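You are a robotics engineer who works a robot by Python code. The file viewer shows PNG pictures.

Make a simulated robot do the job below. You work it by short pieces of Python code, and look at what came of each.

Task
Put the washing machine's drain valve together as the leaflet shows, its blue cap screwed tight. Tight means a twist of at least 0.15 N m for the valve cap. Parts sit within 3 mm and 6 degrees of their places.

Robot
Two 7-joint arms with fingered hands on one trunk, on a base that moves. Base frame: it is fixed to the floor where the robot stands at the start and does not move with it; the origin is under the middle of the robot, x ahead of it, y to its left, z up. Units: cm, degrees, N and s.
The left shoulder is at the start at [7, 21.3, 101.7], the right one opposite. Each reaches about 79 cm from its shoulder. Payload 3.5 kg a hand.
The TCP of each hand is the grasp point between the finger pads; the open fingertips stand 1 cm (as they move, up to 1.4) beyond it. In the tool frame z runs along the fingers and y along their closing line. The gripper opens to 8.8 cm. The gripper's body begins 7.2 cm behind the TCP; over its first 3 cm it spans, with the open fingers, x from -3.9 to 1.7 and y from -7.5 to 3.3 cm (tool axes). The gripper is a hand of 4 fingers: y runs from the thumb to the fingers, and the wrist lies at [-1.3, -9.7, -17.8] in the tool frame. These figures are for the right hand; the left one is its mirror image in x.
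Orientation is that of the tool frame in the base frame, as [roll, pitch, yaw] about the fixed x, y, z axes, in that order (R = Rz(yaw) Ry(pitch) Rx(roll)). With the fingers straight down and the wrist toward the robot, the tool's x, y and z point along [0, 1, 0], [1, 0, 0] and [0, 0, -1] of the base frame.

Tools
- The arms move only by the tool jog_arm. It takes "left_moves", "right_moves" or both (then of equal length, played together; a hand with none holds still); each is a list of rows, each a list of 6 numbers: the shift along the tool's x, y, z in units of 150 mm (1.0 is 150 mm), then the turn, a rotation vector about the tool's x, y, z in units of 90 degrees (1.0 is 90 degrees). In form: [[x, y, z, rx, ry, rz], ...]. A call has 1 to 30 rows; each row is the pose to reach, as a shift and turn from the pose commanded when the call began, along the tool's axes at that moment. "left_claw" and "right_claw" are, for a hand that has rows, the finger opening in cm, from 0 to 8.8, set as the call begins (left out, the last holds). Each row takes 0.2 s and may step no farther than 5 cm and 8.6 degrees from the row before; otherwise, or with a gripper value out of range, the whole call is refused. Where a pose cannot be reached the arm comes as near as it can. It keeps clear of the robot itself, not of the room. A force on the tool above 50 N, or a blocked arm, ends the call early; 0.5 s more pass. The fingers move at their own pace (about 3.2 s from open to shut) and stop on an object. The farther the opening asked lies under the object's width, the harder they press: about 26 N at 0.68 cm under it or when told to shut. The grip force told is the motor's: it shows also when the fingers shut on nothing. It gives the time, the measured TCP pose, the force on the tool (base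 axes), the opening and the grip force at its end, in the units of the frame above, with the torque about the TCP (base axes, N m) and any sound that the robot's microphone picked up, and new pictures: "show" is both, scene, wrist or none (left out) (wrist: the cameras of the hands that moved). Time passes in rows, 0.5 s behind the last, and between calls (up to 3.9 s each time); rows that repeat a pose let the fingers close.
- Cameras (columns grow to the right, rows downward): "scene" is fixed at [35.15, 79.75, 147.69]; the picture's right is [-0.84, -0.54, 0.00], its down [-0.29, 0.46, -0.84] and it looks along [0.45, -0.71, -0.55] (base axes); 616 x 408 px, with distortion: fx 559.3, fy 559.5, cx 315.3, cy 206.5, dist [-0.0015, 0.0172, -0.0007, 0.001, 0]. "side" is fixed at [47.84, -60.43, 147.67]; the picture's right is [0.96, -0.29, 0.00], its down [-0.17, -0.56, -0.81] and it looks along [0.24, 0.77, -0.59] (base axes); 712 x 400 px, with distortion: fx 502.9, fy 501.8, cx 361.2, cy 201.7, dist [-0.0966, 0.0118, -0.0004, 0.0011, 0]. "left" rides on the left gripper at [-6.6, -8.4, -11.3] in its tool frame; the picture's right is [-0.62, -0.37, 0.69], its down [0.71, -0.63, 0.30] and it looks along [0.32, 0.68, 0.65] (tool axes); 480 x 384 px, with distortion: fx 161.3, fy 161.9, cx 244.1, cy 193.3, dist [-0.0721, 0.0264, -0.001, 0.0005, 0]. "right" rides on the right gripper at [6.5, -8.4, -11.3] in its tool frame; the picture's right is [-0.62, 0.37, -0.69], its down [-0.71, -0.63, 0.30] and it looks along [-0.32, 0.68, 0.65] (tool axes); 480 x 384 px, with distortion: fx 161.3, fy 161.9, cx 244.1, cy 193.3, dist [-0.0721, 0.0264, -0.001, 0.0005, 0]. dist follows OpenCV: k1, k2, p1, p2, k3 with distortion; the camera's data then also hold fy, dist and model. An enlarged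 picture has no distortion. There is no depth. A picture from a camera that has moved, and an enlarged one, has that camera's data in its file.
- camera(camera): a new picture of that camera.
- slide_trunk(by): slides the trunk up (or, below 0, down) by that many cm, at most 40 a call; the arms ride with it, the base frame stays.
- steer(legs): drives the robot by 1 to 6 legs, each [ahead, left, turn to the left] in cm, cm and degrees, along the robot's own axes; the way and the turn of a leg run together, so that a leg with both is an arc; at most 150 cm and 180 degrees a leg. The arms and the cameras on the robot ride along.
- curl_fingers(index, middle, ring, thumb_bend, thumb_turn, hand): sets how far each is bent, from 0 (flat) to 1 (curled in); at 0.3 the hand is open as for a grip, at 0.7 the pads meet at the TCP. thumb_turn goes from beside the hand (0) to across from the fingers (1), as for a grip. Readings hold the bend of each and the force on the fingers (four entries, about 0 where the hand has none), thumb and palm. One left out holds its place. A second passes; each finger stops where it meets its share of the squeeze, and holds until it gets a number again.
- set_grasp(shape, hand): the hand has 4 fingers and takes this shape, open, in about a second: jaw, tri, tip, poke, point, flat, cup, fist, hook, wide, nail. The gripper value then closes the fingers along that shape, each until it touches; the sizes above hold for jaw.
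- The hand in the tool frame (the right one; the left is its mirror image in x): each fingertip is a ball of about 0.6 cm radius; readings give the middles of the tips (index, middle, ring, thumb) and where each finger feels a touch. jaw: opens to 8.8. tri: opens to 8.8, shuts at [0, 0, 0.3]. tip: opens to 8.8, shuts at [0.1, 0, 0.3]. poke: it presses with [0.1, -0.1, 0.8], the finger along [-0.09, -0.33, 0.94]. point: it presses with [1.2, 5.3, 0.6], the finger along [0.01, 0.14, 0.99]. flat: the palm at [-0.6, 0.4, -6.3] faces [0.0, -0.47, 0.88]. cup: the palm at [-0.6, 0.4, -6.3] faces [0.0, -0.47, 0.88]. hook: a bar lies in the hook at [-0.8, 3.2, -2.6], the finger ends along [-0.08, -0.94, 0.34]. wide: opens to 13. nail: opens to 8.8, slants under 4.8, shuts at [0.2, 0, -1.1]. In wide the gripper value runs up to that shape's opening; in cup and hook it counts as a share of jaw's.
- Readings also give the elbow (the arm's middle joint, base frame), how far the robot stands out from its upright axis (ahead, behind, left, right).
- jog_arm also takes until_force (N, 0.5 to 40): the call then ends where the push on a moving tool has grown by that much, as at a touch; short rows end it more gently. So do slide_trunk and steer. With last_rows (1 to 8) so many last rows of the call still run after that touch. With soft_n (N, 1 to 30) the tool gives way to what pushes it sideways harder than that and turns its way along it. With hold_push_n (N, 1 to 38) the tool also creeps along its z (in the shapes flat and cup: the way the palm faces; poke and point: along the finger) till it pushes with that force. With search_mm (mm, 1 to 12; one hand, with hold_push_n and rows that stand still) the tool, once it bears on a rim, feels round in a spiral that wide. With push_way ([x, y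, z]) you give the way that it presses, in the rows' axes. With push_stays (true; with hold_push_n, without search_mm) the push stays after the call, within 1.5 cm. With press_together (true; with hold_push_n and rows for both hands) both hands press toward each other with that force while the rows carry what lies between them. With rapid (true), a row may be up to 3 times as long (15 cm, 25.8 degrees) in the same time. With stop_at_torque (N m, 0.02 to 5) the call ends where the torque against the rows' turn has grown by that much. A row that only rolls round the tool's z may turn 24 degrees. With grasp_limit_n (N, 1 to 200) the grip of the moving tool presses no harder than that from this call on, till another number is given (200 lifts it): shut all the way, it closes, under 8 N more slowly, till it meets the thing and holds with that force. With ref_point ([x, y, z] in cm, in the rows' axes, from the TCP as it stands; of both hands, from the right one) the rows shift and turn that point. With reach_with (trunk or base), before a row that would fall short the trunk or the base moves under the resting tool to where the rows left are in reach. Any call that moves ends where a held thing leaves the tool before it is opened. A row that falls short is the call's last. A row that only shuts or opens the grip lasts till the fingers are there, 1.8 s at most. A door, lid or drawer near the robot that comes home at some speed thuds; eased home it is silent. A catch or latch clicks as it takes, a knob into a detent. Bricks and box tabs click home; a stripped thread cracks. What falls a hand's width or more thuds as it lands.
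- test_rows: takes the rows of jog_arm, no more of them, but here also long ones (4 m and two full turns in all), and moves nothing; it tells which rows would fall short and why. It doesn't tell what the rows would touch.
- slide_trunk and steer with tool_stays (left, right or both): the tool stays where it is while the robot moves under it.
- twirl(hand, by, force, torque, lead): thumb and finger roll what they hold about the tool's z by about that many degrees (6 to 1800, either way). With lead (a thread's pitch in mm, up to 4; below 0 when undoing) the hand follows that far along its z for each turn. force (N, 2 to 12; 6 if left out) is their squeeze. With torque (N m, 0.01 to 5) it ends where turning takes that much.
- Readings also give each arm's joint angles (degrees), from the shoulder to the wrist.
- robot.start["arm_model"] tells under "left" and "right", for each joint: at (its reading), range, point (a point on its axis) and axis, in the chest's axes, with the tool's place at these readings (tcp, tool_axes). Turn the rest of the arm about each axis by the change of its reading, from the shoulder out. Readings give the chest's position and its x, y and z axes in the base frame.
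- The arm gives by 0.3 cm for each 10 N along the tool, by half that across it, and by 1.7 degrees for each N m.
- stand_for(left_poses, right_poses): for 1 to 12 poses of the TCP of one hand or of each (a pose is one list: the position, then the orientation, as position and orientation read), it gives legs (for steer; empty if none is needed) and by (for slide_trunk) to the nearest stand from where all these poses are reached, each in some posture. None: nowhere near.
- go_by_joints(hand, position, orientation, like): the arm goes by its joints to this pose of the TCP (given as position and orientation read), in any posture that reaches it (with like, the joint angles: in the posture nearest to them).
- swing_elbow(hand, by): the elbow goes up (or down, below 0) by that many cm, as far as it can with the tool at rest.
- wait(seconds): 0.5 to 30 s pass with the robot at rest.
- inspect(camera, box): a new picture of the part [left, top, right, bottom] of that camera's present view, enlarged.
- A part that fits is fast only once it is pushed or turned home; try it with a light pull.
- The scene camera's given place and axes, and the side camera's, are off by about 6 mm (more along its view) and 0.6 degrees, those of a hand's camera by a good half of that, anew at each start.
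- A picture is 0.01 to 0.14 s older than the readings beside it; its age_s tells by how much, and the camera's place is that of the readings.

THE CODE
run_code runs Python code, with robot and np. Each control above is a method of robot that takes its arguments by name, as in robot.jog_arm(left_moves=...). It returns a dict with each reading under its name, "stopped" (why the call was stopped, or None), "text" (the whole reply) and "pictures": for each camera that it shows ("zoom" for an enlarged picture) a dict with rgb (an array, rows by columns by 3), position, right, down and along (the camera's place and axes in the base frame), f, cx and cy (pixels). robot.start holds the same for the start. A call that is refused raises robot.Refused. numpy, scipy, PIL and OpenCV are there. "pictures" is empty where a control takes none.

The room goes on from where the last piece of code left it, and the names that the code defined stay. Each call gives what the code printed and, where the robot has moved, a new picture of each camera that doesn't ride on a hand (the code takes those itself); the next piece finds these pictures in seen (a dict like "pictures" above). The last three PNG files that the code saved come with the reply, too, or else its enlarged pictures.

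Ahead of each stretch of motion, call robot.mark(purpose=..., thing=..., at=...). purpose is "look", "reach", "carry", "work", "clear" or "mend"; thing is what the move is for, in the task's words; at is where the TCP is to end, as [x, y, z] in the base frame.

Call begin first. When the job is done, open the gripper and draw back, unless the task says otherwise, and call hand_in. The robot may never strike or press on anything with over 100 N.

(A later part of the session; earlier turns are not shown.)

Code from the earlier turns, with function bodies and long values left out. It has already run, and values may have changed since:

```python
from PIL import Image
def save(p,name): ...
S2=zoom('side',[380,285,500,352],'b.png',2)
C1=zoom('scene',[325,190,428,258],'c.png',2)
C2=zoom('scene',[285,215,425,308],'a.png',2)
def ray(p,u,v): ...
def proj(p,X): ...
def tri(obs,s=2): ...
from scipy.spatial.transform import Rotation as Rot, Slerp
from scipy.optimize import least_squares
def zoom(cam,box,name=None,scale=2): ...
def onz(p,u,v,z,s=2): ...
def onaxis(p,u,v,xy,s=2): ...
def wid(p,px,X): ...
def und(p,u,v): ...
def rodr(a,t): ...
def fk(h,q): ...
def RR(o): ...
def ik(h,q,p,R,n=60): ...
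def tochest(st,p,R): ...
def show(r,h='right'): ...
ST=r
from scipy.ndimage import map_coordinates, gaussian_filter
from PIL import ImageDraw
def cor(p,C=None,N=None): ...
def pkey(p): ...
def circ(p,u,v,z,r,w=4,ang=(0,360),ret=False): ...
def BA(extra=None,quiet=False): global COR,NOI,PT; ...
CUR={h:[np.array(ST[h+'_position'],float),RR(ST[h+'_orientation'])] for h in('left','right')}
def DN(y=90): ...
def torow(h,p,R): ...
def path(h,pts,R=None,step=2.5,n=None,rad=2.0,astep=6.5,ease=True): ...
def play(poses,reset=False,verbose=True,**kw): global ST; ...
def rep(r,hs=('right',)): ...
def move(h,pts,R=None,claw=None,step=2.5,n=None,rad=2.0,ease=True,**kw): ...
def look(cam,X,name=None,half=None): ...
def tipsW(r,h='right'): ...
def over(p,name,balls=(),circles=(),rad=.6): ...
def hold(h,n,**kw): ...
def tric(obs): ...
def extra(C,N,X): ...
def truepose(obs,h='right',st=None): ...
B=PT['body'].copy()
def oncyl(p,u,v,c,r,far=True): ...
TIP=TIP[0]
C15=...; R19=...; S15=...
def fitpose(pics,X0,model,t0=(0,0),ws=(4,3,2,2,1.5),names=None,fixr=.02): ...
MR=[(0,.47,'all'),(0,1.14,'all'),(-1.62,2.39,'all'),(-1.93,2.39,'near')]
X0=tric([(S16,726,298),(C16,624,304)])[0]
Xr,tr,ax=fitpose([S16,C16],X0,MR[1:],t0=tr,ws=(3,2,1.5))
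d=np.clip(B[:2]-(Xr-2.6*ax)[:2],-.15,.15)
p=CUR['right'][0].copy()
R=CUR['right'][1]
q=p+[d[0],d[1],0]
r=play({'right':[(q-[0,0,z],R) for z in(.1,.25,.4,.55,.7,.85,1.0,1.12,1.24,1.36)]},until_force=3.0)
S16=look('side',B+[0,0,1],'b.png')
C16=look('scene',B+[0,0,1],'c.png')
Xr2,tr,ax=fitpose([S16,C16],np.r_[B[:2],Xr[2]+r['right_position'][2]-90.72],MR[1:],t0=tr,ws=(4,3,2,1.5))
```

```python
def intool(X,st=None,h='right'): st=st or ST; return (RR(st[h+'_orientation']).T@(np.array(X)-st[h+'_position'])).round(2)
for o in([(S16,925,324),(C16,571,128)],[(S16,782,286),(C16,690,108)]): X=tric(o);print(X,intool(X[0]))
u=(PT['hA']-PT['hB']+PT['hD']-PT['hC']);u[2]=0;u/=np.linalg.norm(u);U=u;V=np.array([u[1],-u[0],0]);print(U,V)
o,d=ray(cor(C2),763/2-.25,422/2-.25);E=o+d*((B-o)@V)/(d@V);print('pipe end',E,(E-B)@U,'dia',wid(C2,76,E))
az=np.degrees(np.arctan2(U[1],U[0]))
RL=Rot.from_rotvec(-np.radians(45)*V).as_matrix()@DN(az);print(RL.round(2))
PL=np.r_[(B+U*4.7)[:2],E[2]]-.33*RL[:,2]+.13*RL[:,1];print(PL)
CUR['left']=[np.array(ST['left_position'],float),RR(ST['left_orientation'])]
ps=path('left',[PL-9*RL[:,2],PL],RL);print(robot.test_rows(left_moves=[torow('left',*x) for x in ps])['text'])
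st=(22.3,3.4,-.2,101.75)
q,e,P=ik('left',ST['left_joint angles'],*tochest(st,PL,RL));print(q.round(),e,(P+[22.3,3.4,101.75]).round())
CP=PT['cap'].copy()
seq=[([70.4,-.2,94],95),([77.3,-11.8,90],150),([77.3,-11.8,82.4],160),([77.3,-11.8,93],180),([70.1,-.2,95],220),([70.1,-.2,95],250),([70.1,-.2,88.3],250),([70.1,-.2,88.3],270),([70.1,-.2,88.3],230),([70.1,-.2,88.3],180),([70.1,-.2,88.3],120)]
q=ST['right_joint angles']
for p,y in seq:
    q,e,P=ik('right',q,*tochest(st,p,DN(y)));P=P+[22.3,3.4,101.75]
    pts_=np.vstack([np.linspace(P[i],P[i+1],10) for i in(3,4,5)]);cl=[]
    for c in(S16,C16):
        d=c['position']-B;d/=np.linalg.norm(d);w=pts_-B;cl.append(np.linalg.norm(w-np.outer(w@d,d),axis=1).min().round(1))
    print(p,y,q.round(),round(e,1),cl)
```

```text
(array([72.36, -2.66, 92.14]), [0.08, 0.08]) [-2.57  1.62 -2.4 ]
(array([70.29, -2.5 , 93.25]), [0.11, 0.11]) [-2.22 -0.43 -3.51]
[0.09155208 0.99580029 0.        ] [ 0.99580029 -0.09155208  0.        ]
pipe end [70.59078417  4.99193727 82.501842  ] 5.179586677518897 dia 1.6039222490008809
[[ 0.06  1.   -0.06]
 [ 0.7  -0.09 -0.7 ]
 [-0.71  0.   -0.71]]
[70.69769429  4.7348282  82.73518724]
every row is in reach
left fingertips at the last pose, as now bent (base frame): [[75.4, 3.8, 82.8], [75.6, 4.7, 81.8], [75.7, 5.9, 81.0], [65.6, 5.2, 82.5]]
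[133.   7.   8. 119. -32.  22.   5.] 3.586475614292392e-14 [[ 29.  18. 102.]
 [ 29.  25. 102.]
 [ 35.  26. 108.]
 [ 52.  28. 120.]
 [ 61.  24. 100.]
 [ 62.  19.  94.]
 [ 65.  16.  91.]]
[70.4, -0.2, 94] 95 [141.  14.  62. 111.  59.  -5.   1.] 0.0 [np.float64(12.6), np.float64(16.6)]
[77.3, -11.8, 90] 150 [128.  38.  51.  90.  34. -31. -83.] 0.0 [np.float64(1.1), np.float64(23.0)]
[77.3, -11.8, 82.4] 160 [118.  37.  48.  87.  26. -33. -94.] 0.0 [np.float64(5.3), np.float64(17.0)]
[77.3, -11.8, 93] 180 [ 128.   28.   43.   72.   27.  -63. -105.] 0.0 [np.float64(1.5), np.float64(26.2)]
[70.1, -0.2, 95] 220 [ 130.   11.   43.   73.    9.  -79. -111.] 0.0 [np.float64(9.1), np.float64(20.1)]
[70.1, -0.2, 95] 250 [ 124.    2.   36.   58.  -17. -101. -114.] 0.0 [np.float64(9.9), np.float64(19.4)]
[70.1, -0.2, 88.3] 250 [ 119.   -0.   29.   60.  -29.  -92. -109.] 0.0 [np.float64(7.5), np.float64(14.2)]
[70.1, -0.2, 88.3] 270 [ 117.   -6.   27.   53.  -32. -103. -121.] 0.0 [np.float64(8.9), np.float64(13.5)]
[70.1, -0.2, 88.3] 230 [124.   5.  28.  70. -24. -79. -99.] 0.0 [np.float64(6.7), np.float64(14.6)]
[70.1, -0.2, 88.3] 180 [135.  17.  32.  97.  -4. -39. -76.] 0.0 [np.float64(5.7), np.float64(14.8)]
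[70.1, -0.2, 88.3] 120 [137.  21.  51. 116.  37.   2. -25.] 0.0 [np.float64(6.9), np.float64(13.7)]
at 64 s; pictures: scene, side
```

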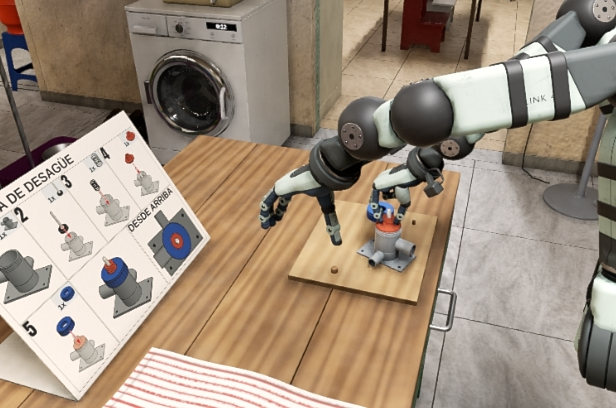

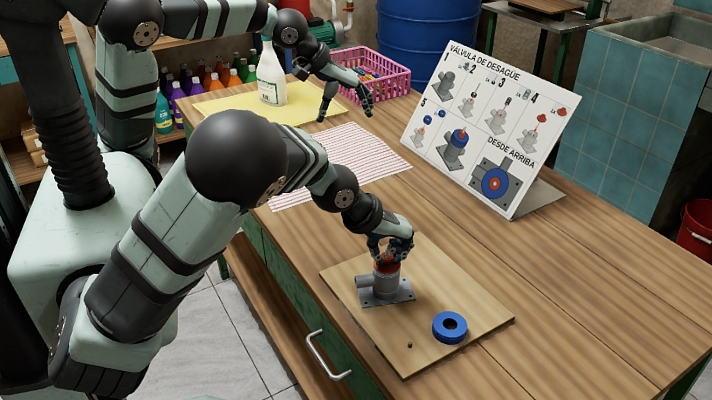

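```python
robot.mark(purpose='clear',thing='red bellows of the valve',at=[70.3,-0.2,94.0])
p=CUR['right'][0].copy();R=CUR['right'][1]
ps=[(p+[-min(z,.2),0,z],R) for z in(.02,.05,.1,.3,.9,1.8,2.9,4.1)]
r=play({'right':ps},right_claw=7.4,verbose=False);print(r['stopped'],r['right_gripper_width'])
robot.mark(purpose='reach',thing='blue valve cap',at=[round(CP[0],1),round(CP[1],1),82.5])
g=CP+.1*DN(160)[:,1];g[2]=82.5
ps=path('right',[[g[0]-.5,g[1]+1,94],[g[0],g[1],86],g],DN(160),step=2.0,rad=5)
print(robot.test_rows(right_moves=[torow('right',*x) for x in ps])['text'])
r=play({'right':ps})
R21=look('right',CP,'a.png',70);S17=look('side',CP,'b.png');C17=look('scene',(CP+B)/2,'c.png')
print(proj(cor(R21),CP)*2+.5)
```

```text
err [-0.15 -0.16 -0.13]
None 7.41
every row is in reach
right fingertips at the last pose, as now bent (base frame): [[78.0, -7.5, 82.0], [79.4, -7.9, 82.1], [79.1, -13.0, 87.1], [75.9, -15.9, 82.2]]
err [-0.15 -0.02 -0.09]
clock: 72.2
right_position: [77.22, -11.72, 82.41]
right_orientation: [-179.8, 0.1, 159.9]
right_wrist_force: [-0.4, 1.5, -0.7]
right_wrist_torque: [-0.02, 0.01, -0.03]
right_gripper_width: 7.41
right_grasp_force: 0.1
right_shape: tri
right_bend: [0.37, 0.37, 0.95, 0.37, 0.98]
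right_finger forces: [0.1, 0.1, 0.0, 0.1, 0.0, 0.0]
right_fingertips: [[0.78, 4.28, 0.4], [-0.73, 4.27, 0.35], [-2.09, -0.58, -4.68], [-0.02, -4.4, 0.22]]
right_joint angles: [125.4, 31.3, 32.9, 89.0, 10.0, -33.9, -83.7]
right joints allow a turn about the tool's z of: [160.0, -180.0]
chest position: [22.38, 3.27, 101.83]
[484.7973567  375.73092318]
at 72 s; pictures: scene, side, a.png, b.png, c.png
```

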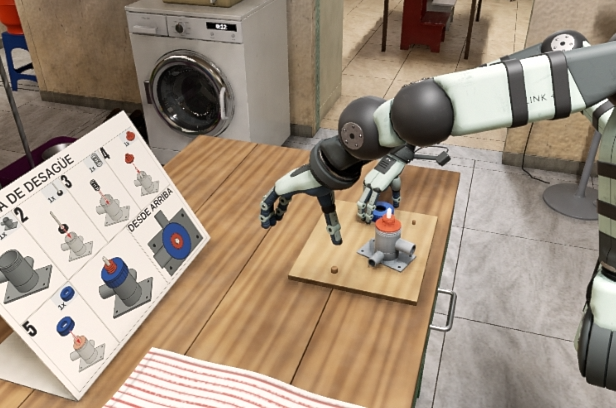

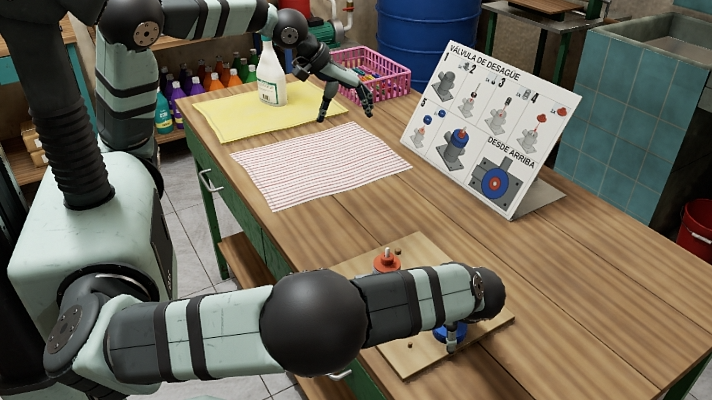

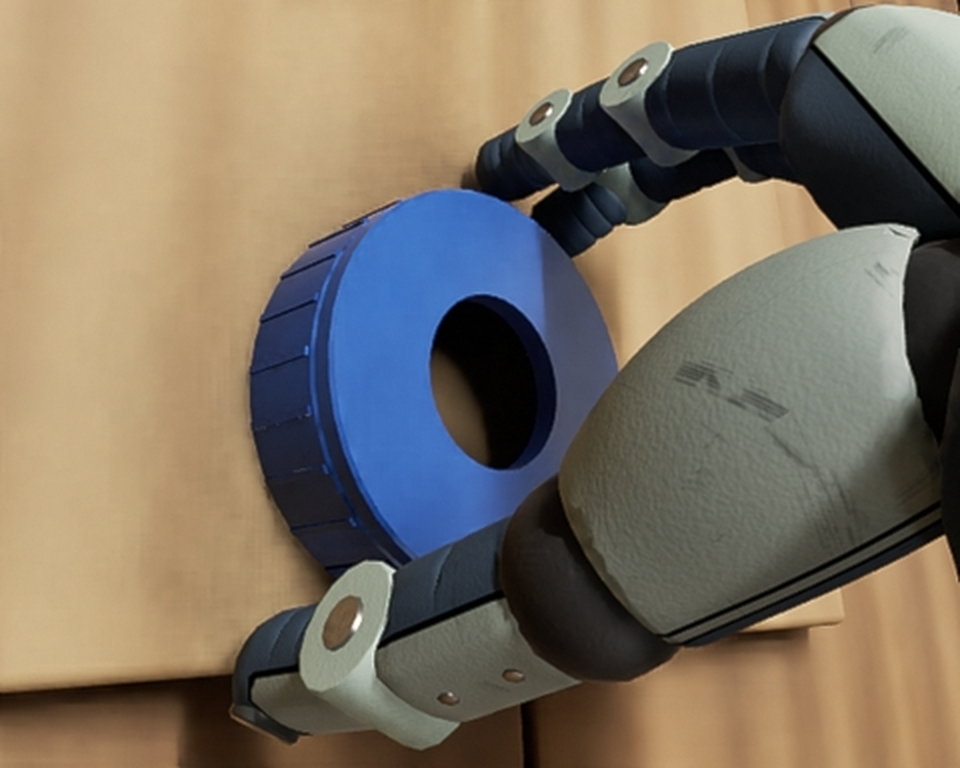

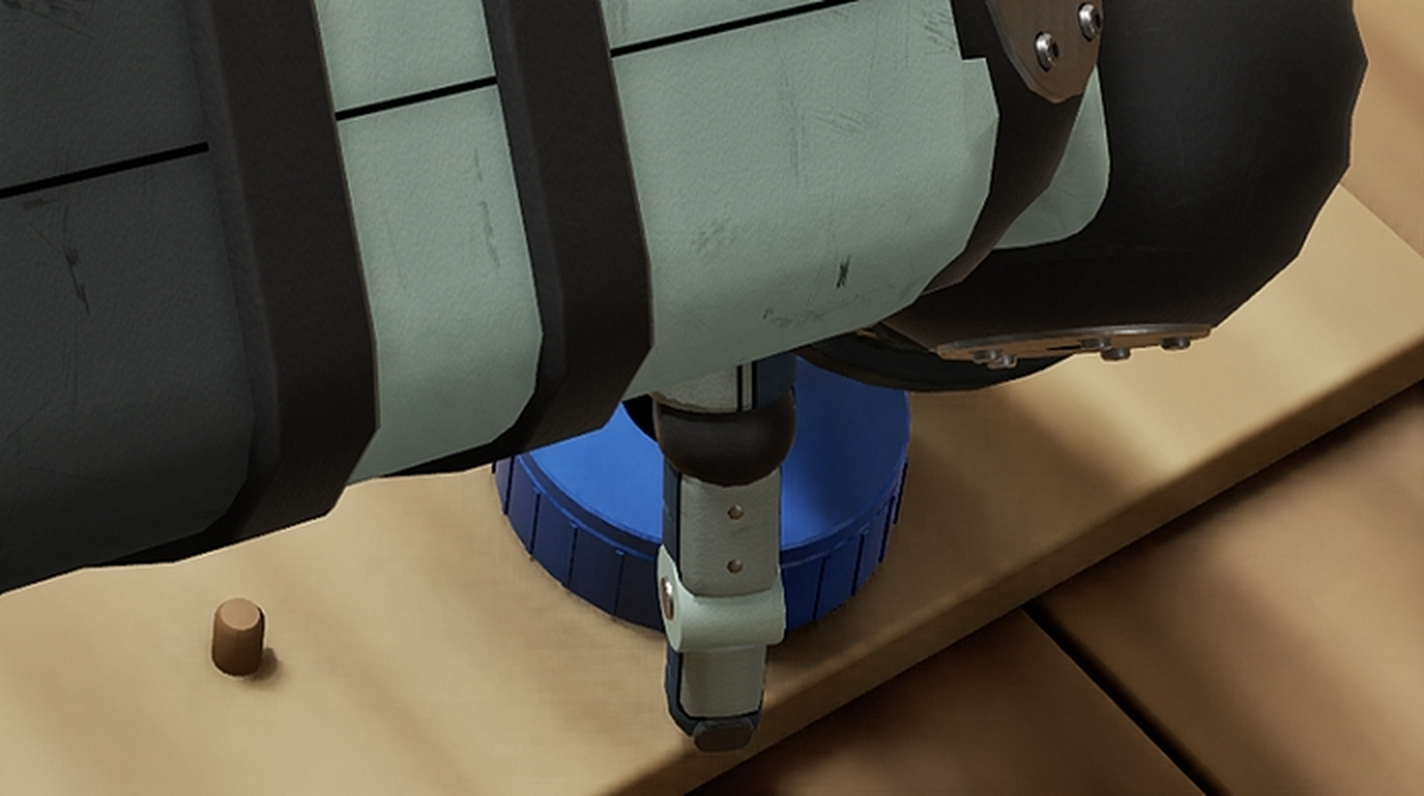

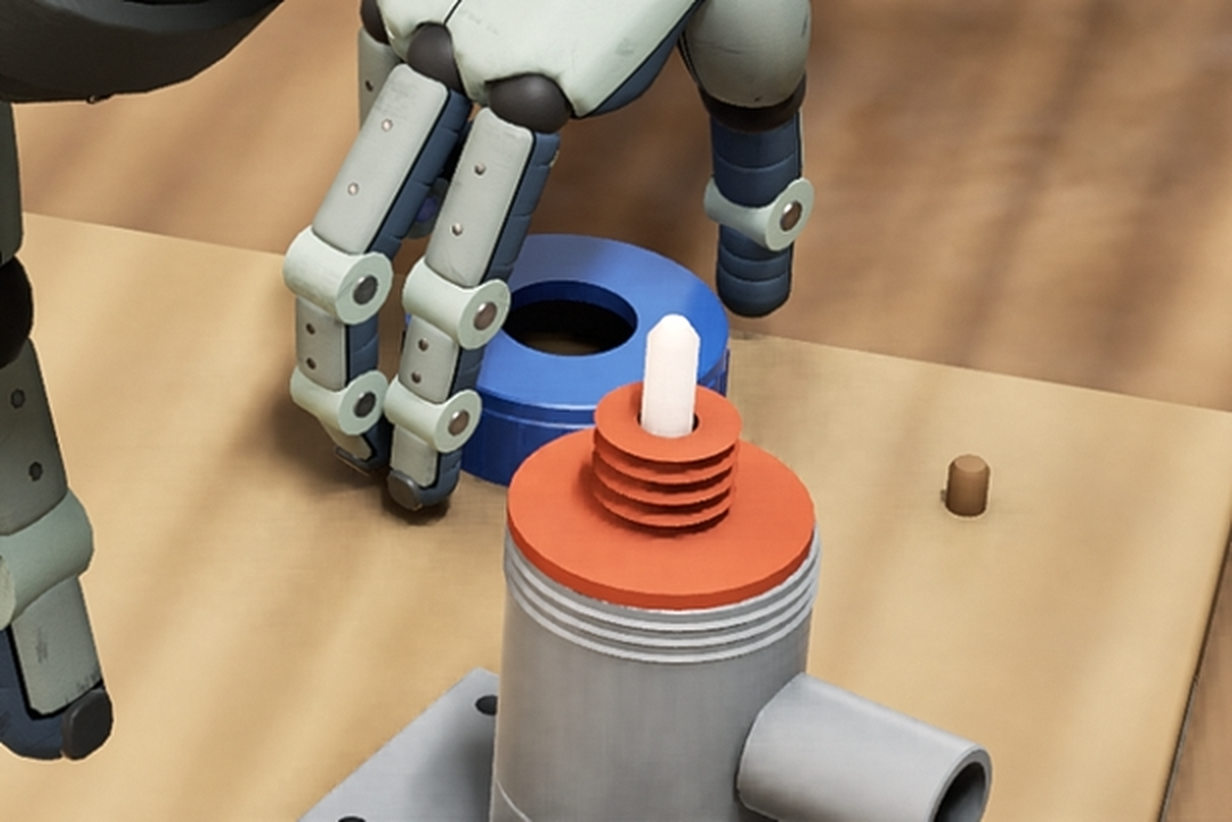

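```python
X,_=circ(R21,493,382,CP[2],1.245,4,ret=True);print(intool(X))
p=CUR['right'][0]+[.13,-.06,0.03];R=CUR['right'][1]
r=play({'right':[(p,R)]*6},right_claw=0,grasp_limit_n=14)
R22=look('right',CP,'a.png',70);S17=look('side',CP,'b.png');C17=look('scene',(CP+B)/2,'c.png')
X,_=circ(R22,493,382,CP[2],1.245,8,ret=True);print(intool(X))
```

```text
circ right (493, 382) [495.9 380. ] [ 77.55 -11.77  83.05] 1.239 mad 0.003
[-0.33  0.06 -0.64]
err [-0.02  0.12 -0.09]
clock: 73.9
right_position: [77.43, -11.64, 82.41]
right_orientation: [-179.8, 0.1, 159.9]
right_wrist_force: [0.6, 0.5, 0.0]
right_mean force: [0.03, 0.15, -0.09]
right_wrist_torque: [0.02, 0.05, 0.03]
right_gripper_width: 5.2
right_grasp_force: 14.2
right_shape: tri
right_bend: [0.47, 0.46, 0.96, 0.46, 1.0]
right_finger forces: [2.5, 3.2, 0.0, 0.0, 5.7, 0.0]
right_fingertips: [[0.67, 3.15, 0.24], [-0.76, 3.19, 0.34], [-2.09, -0.58, -4.68], [0.02, -3.18, 0.39]]
right_touch: [[0.6, 2.66, 0.31], [-0.71, 2.8, 0.31], -, [0.05, -2.86, 0.32]]
right_joint angles: [125.2, 31.1, 32.9, 88.5, 9.9, -34.2, -83.7]
right joints allow a turn about the tool's z of: [160.0, -180.0]
chest position: [22.38, 3.26, 101.83]
  circ right (493, 382) [500.9 371.4] [ 77.63 -11.6   83.05] 1.245 mad 0.003
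[-0.18  0.1  -0.64]
at 74 s; pictures: scene, side, a.png, b.png, c.png
```

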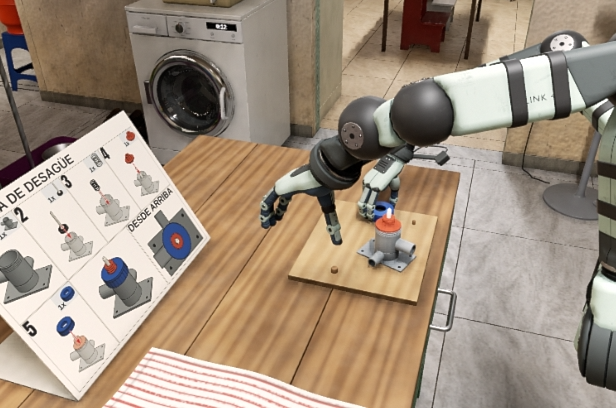

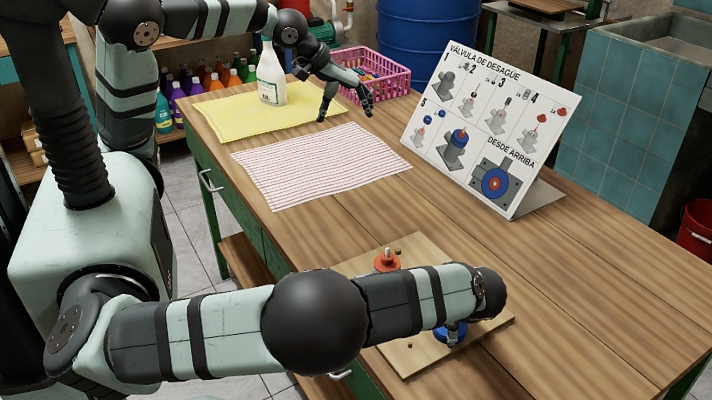

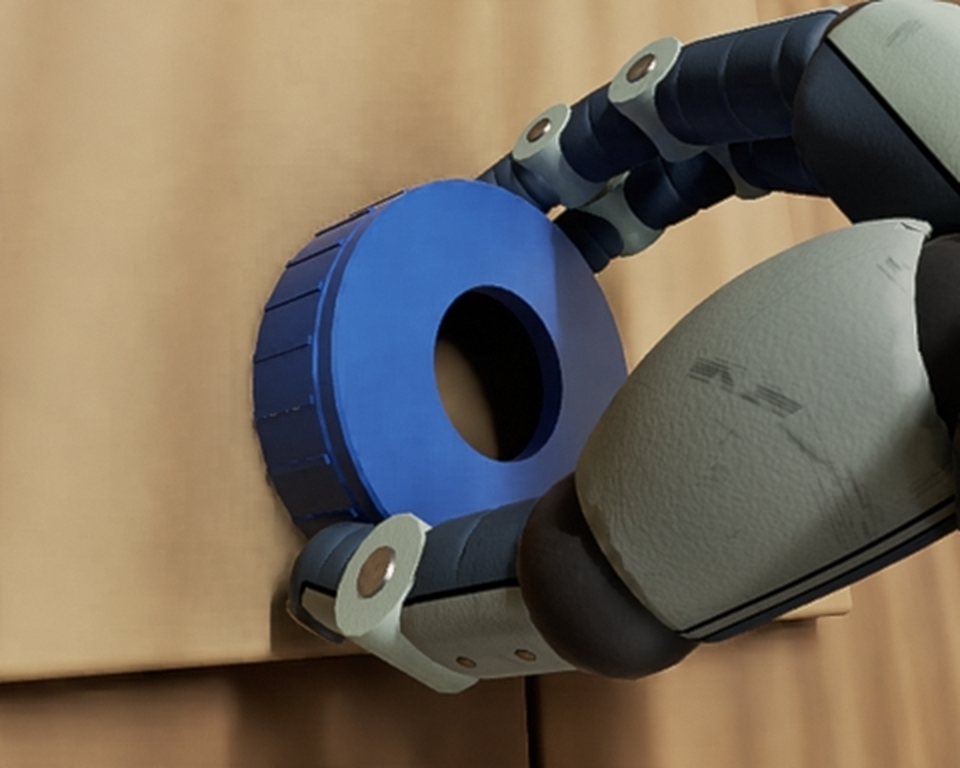

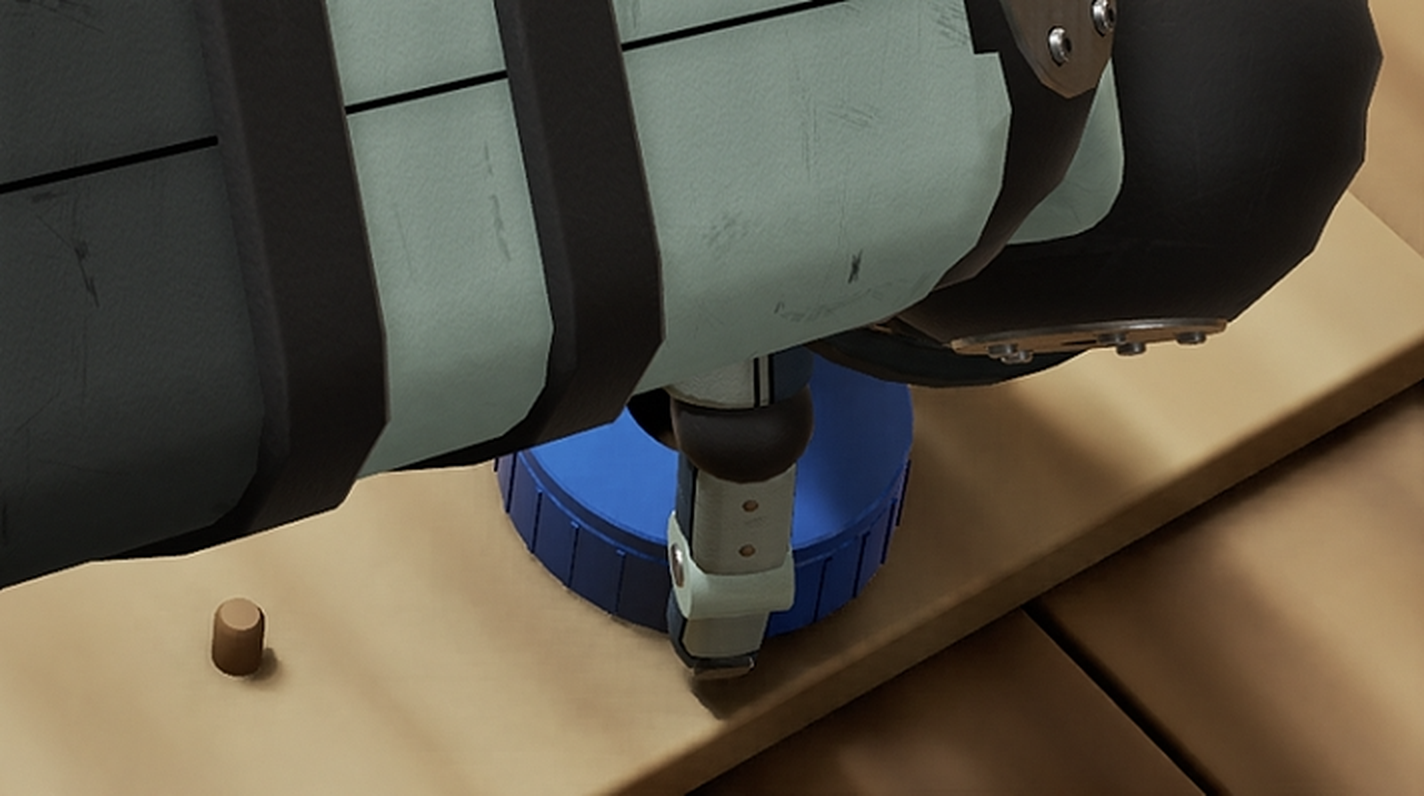

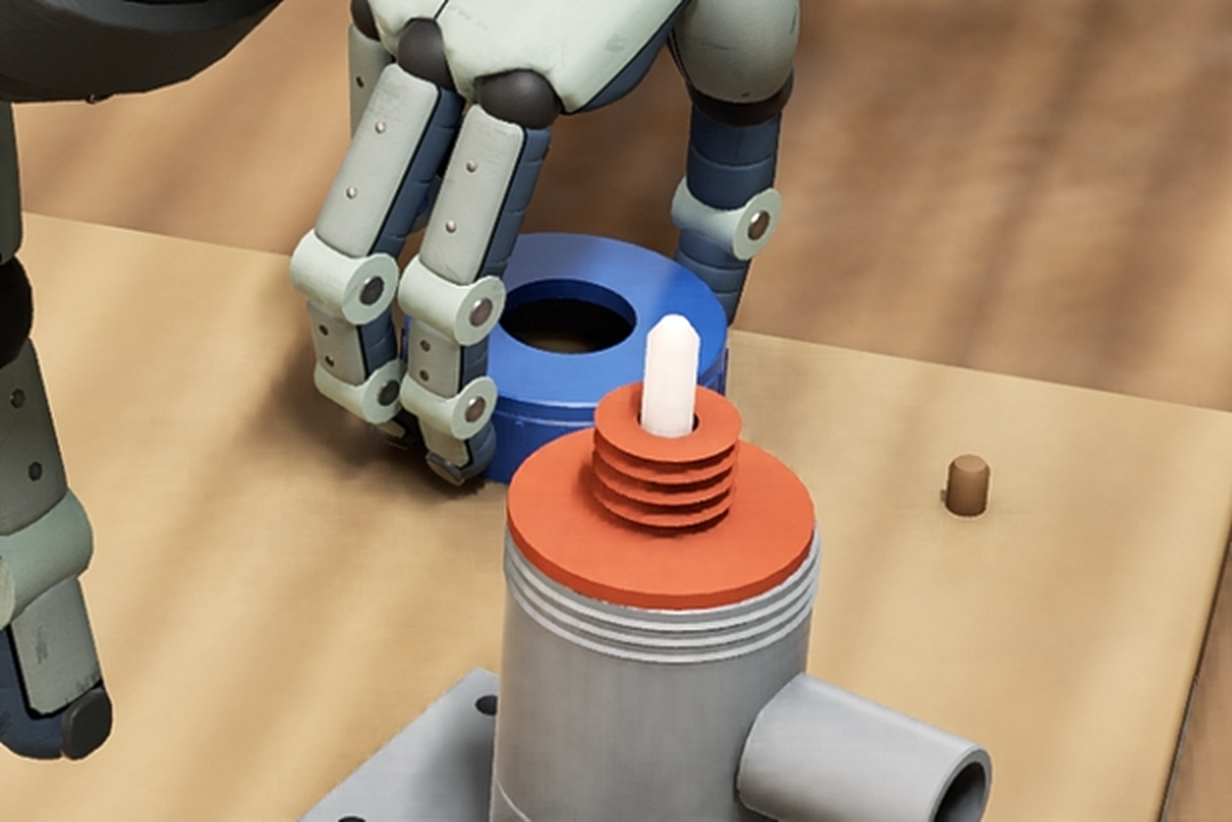

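```python
robot.mark(purpose='carry',thing='blue valve cap',at=[70.1,-0.15,88.5])
p=CUR['right'][0].copy()
g=B-DN(240)@np.array([-.1,0,0])
ps=path('right',[[p[0],p[1],95],[g[0],g[1],95],[g[0],g[1],90.5]],DN(240),step=1.7,rad=2.5)
t=robot.test_rows(right_moves=[torow('right',*x) for x in ps]);print(t['text'])
if 'every row is in reach' in t['text']:
    r=play({'right':ps})
R23=look('right',B+[0,0,2.5],'a.png',70);S18=look('side',B+[0,0,1],'b.png');C18=look('scene',B+[0,0,1],'c.png')
```

```text
every row is in reach
right fingertips at the last pose, as now bent (base frame): [[67.0, 0.6, 90.2], [67.7, 2.0, 90.2], [71.6, 1.2, 95.2], [72.8, -1.9, 90.2]]
err [-0.04  0.07 -0.12]
clock: 78.8
right_position: [70.03, -0.18, 90.38]
right_orientation: [179.9, -0.2, -119.9]
right_wrist_force: [0.6, 0.0, -0.2]
right_wrist_torque: [0.03, -0.01, -0.03]
right_gripper_width: 4.92
right_grasp_force: 13.9
right_shape: tri
right_bend: [0.48, 0.47, 1.0, 0.48, 1.0]
right_finger forces: [6.4, 6.7, 0.0, 0.1, 13.3, 0.0]
right_fingertips: [[0.67, 2.95, 0.3], [-0.77, 3.09, 0.36], [-2.06, -0.35, -5.54], [0.02, -3.18, 0.39]]
right_touch: [[0.56, 2.65, 0.38], [-0.78, 2.76, 0.28], -, [0.02, -2.83, 0.23]]
right_joint angles: [124.9, 3.5, 32.9, 66.7, -13.5, -87.8, -113.1]
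right joints allow a turn about the tool's z of: [200.0, -80.0]
chest position: [22.25, 3.33, 101.73]
at 79 s; pictures: scene, side, a.png, b.png, c.png
```

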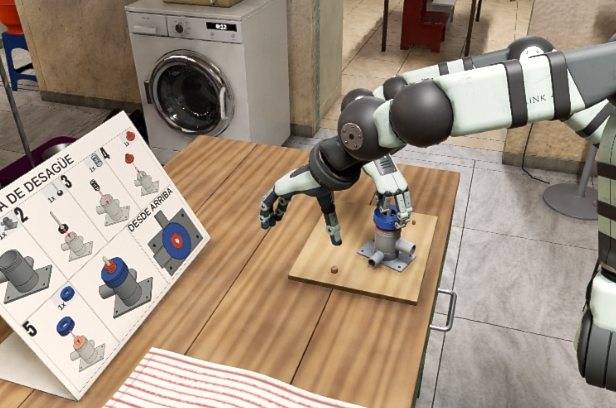

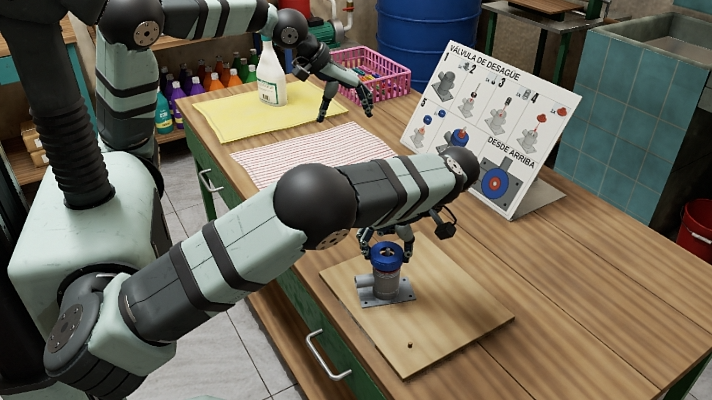

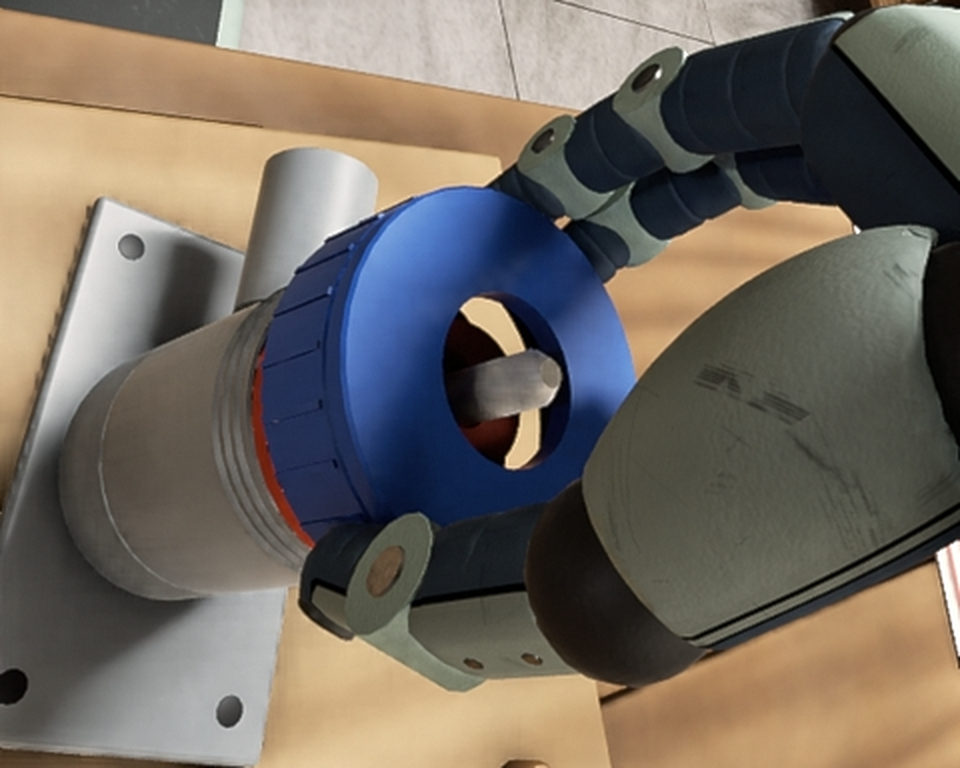

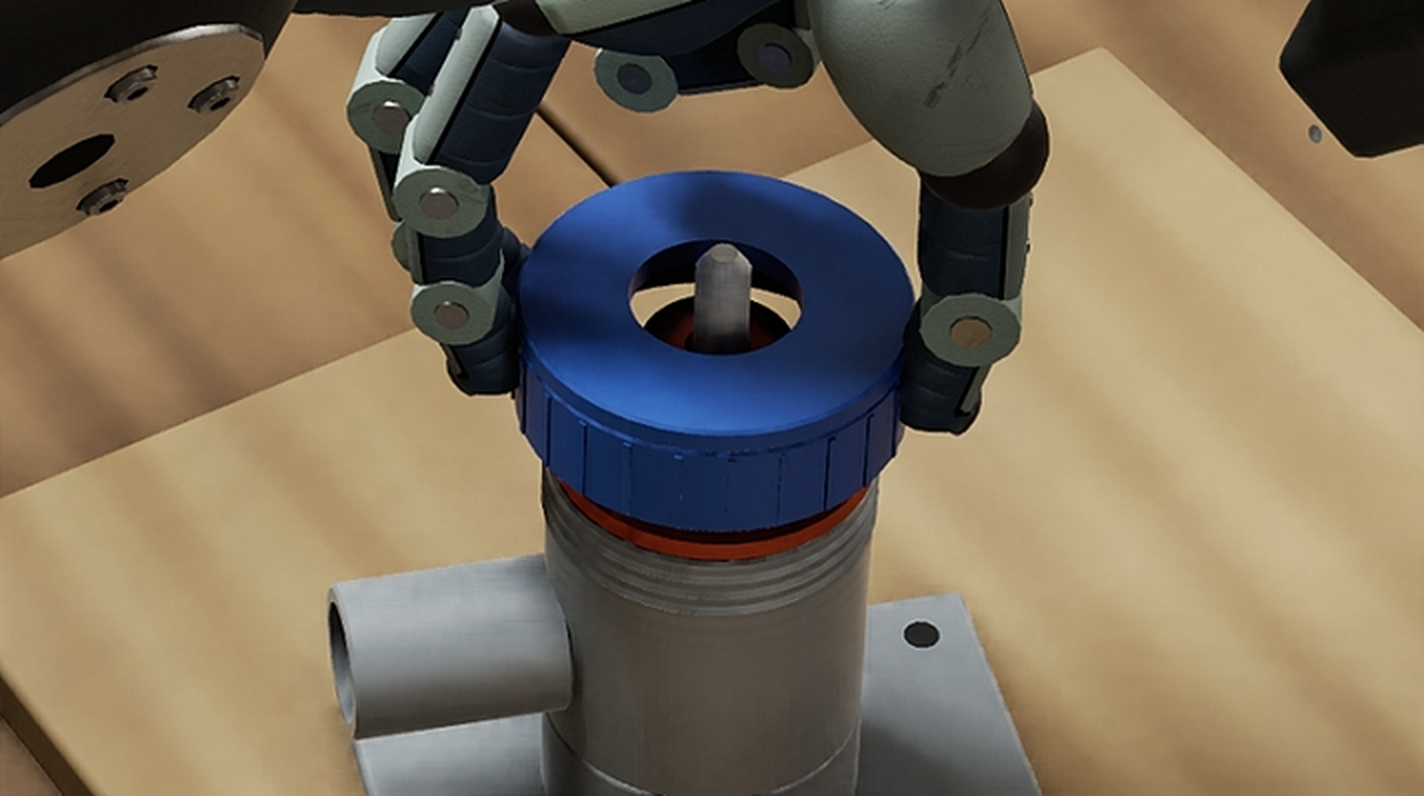

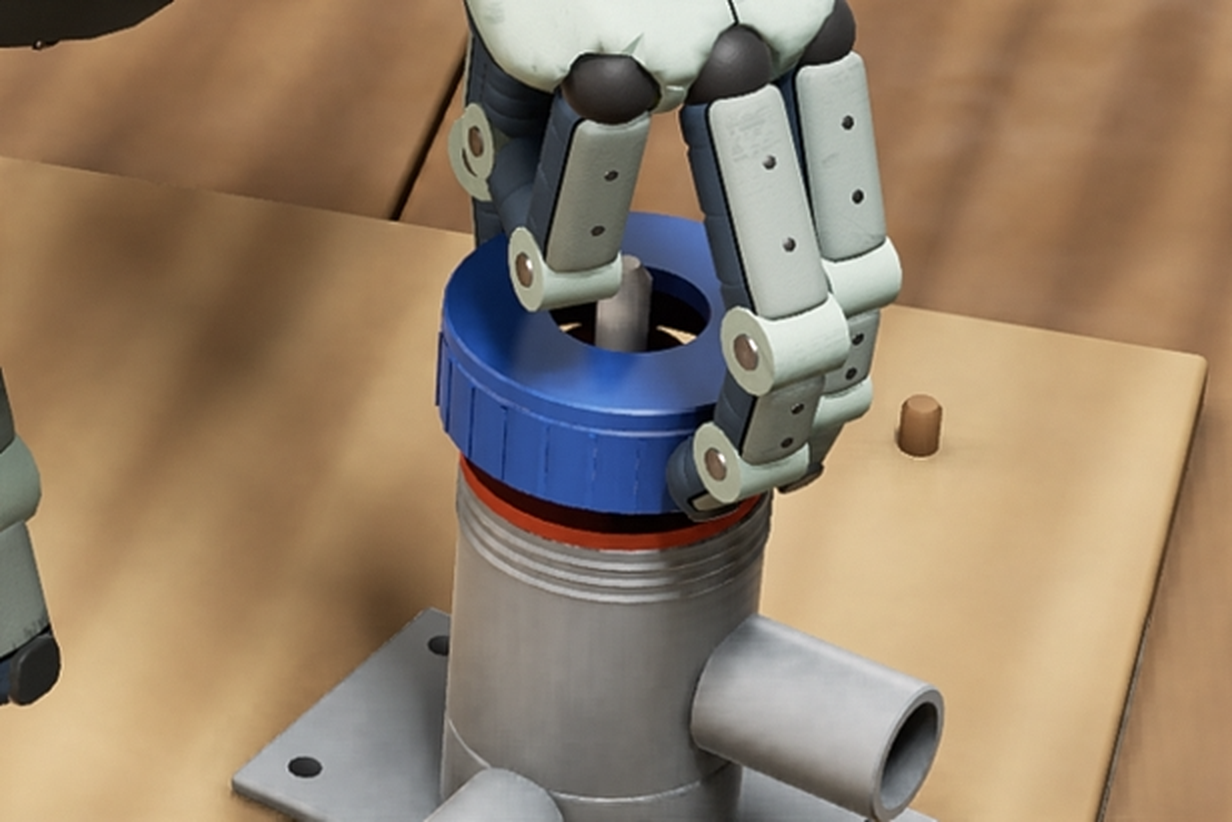

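```python
MC=[(0,1.24,'all'),(-.03,2.85,'far'),(-1.98,2.87,'near')]
print('on board (reference)');fitpose([S2,C1],CP,MC,ws=(3,2,2,1.5))
X0=tric([(S18,716,296),(C18,629,307)]);print(X0)
Xc,tc,ax=fitpose([S18,C18],X0[0],MC,ws=(4,3,2,1.5),names=['b.png','c.png'])
print('bottom',Xc-2*ax,B,intool(Xc))
```

```text
on board (reference)
top [ 77.34 -11.79  83.04] tilt about x,y [-0.01  0.22] r [1.24 2.82 2.84] h [-0.   -0.03 -1.85] hand off [0. 0. 0.] mad 0.63
(array([70.11, -0.14, 91.04]), [0.01, 0.01])
top [70.11 -0.14 91.03] tilt about x,y [-0.13  0.49] r [1.24 2.81 2.83] h [-0.   -0.02 -1.88] hand off [0. 0. 0.] mad 0.63
bottom [70.09062412 -0.14003343 89.02860762] [70.11658223 -0.16589664 88.15069841] [-0.08 -0.04 -0.65]
at 79 s; pictures: b.png, c.png
```

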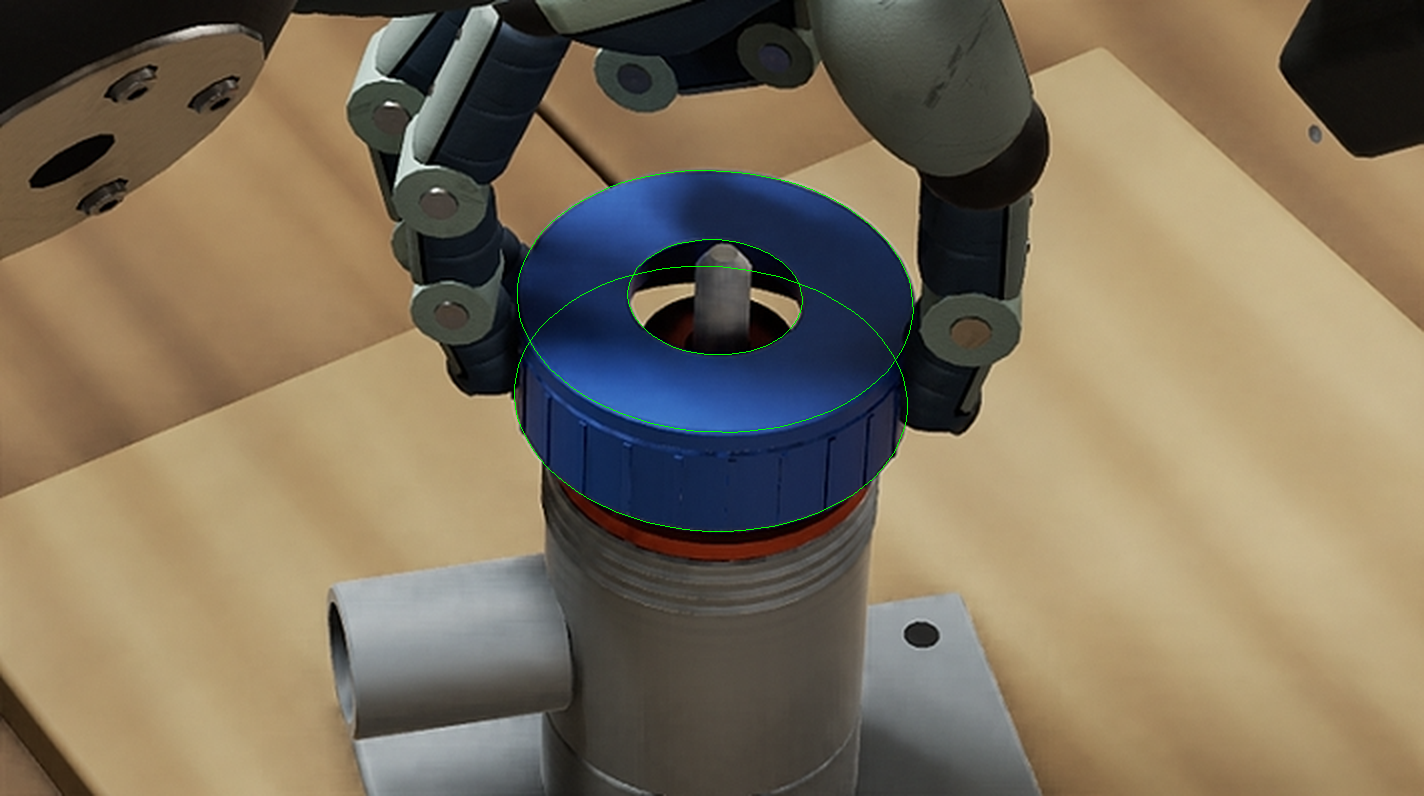

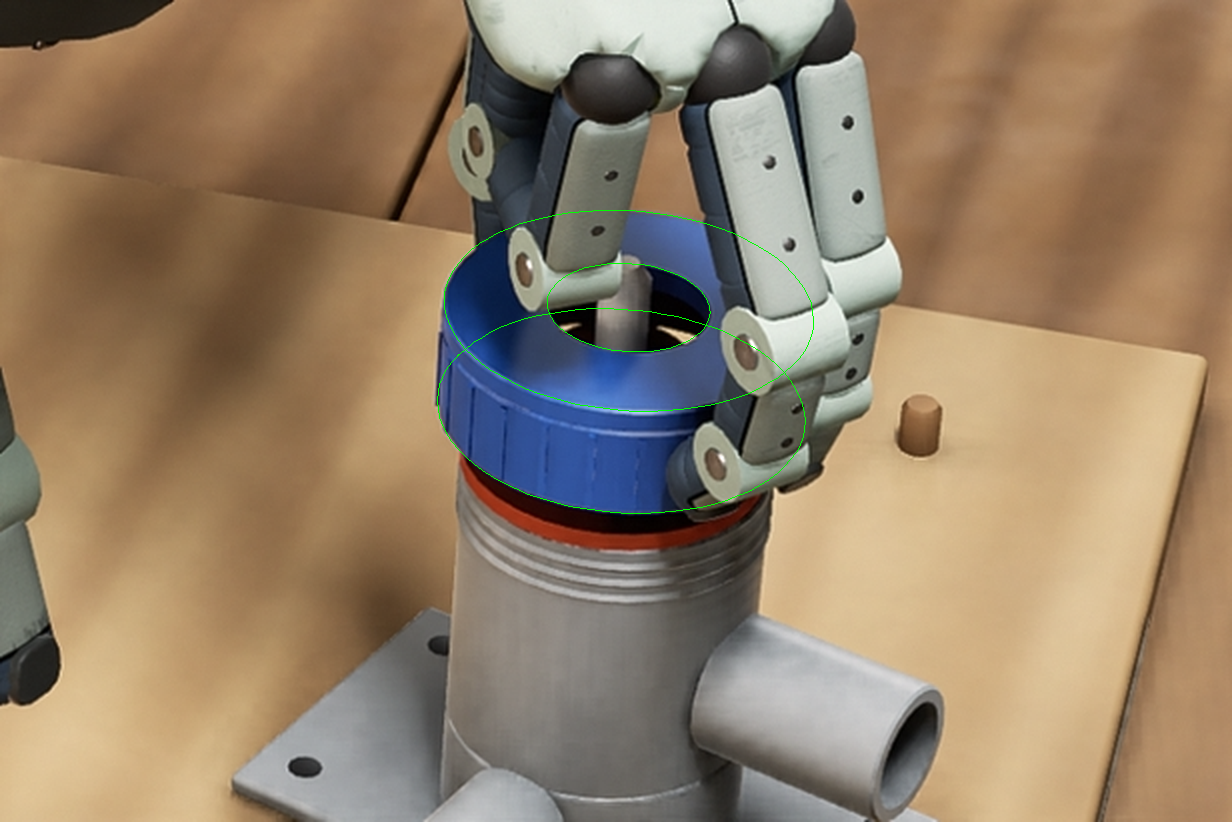

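```python
MC=[(0,1.24,'all'),(-.03,2.82,'far'),(-1.86,2.84,'near')]
p=CUR['right'][0].copy();R=CUR['right'][1];q=p+[.03,-.01,0]
r=play({'right':[(q-[0,0,z],R) for z in(.15,.35,.55,.75,.95,1.15,1.35,1.55,1.7,1.85,2.0,2.15,2.3,2.45,2.6)]},until_force=4.0)
R24=look('right',B+[0,0,.5],'a.png',70);S19=look('side',B+[0,0,0],'b.png');C19=look('scene',B+[0,0,0],'c.png')
Xc2,tc,ax=fitpose([S19,C19],np.r_[B[:2],r['right_position'][2]+.65],MC,ws=(6,4,3,2,1.5))
```

```text
clock: 81.3
right_position: [70.07, -0.19, 89.07]
right_orientation: [180.0, -0.2, -119.9]
right_wrist_force: [-1.1, 0.9, 0.4]
right_wrist_torque: [-0.04, -0.01, 0.01]
right_gripper_width: 4.91
right_grasp_force: 14.3
right_shape: tri
right_bend: [0.48, 0.47, 1.0, 0.48, 1.0]
right_finger forces: [6.7, 7.5, 0.1, 0.0, 13.6, 0.1]
right_fingertips: [[0.67, 2.95, 0.3], [-0.77, 3.09, 0.36], [-2.06, -0.35, -5.54], [-0.07, -3.18, 0.3]]
right_touch: [[0.56, 2.69, 0.31], [-0.83, 2.81, 0.24], -, [-0.09, -2.8, 0.21]]
right_joint angles: [124.1, 3.2, 31.6, 67.3, -14.2, -86.2, -113.6]
right joints allow a turn about the tool's z of: [190.0, -80.0]
chest position: [22.22, 3.33, 101.72]
stopped in row 10 (right hand): the force on the tool changed by as much as was asked; the commanded pose now lies on the row's line, as far along as the tool got
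top [70.07 -0.14 89.73] tilt about x,y [-0.08  0.36] r [1.24 2.82 2.83] h [-0.   -0.02 -1.85] hand off [0. 0. 0.] mad 0.69
at 81 s; pictures: scene, side, a.png, b.png, c.png
```

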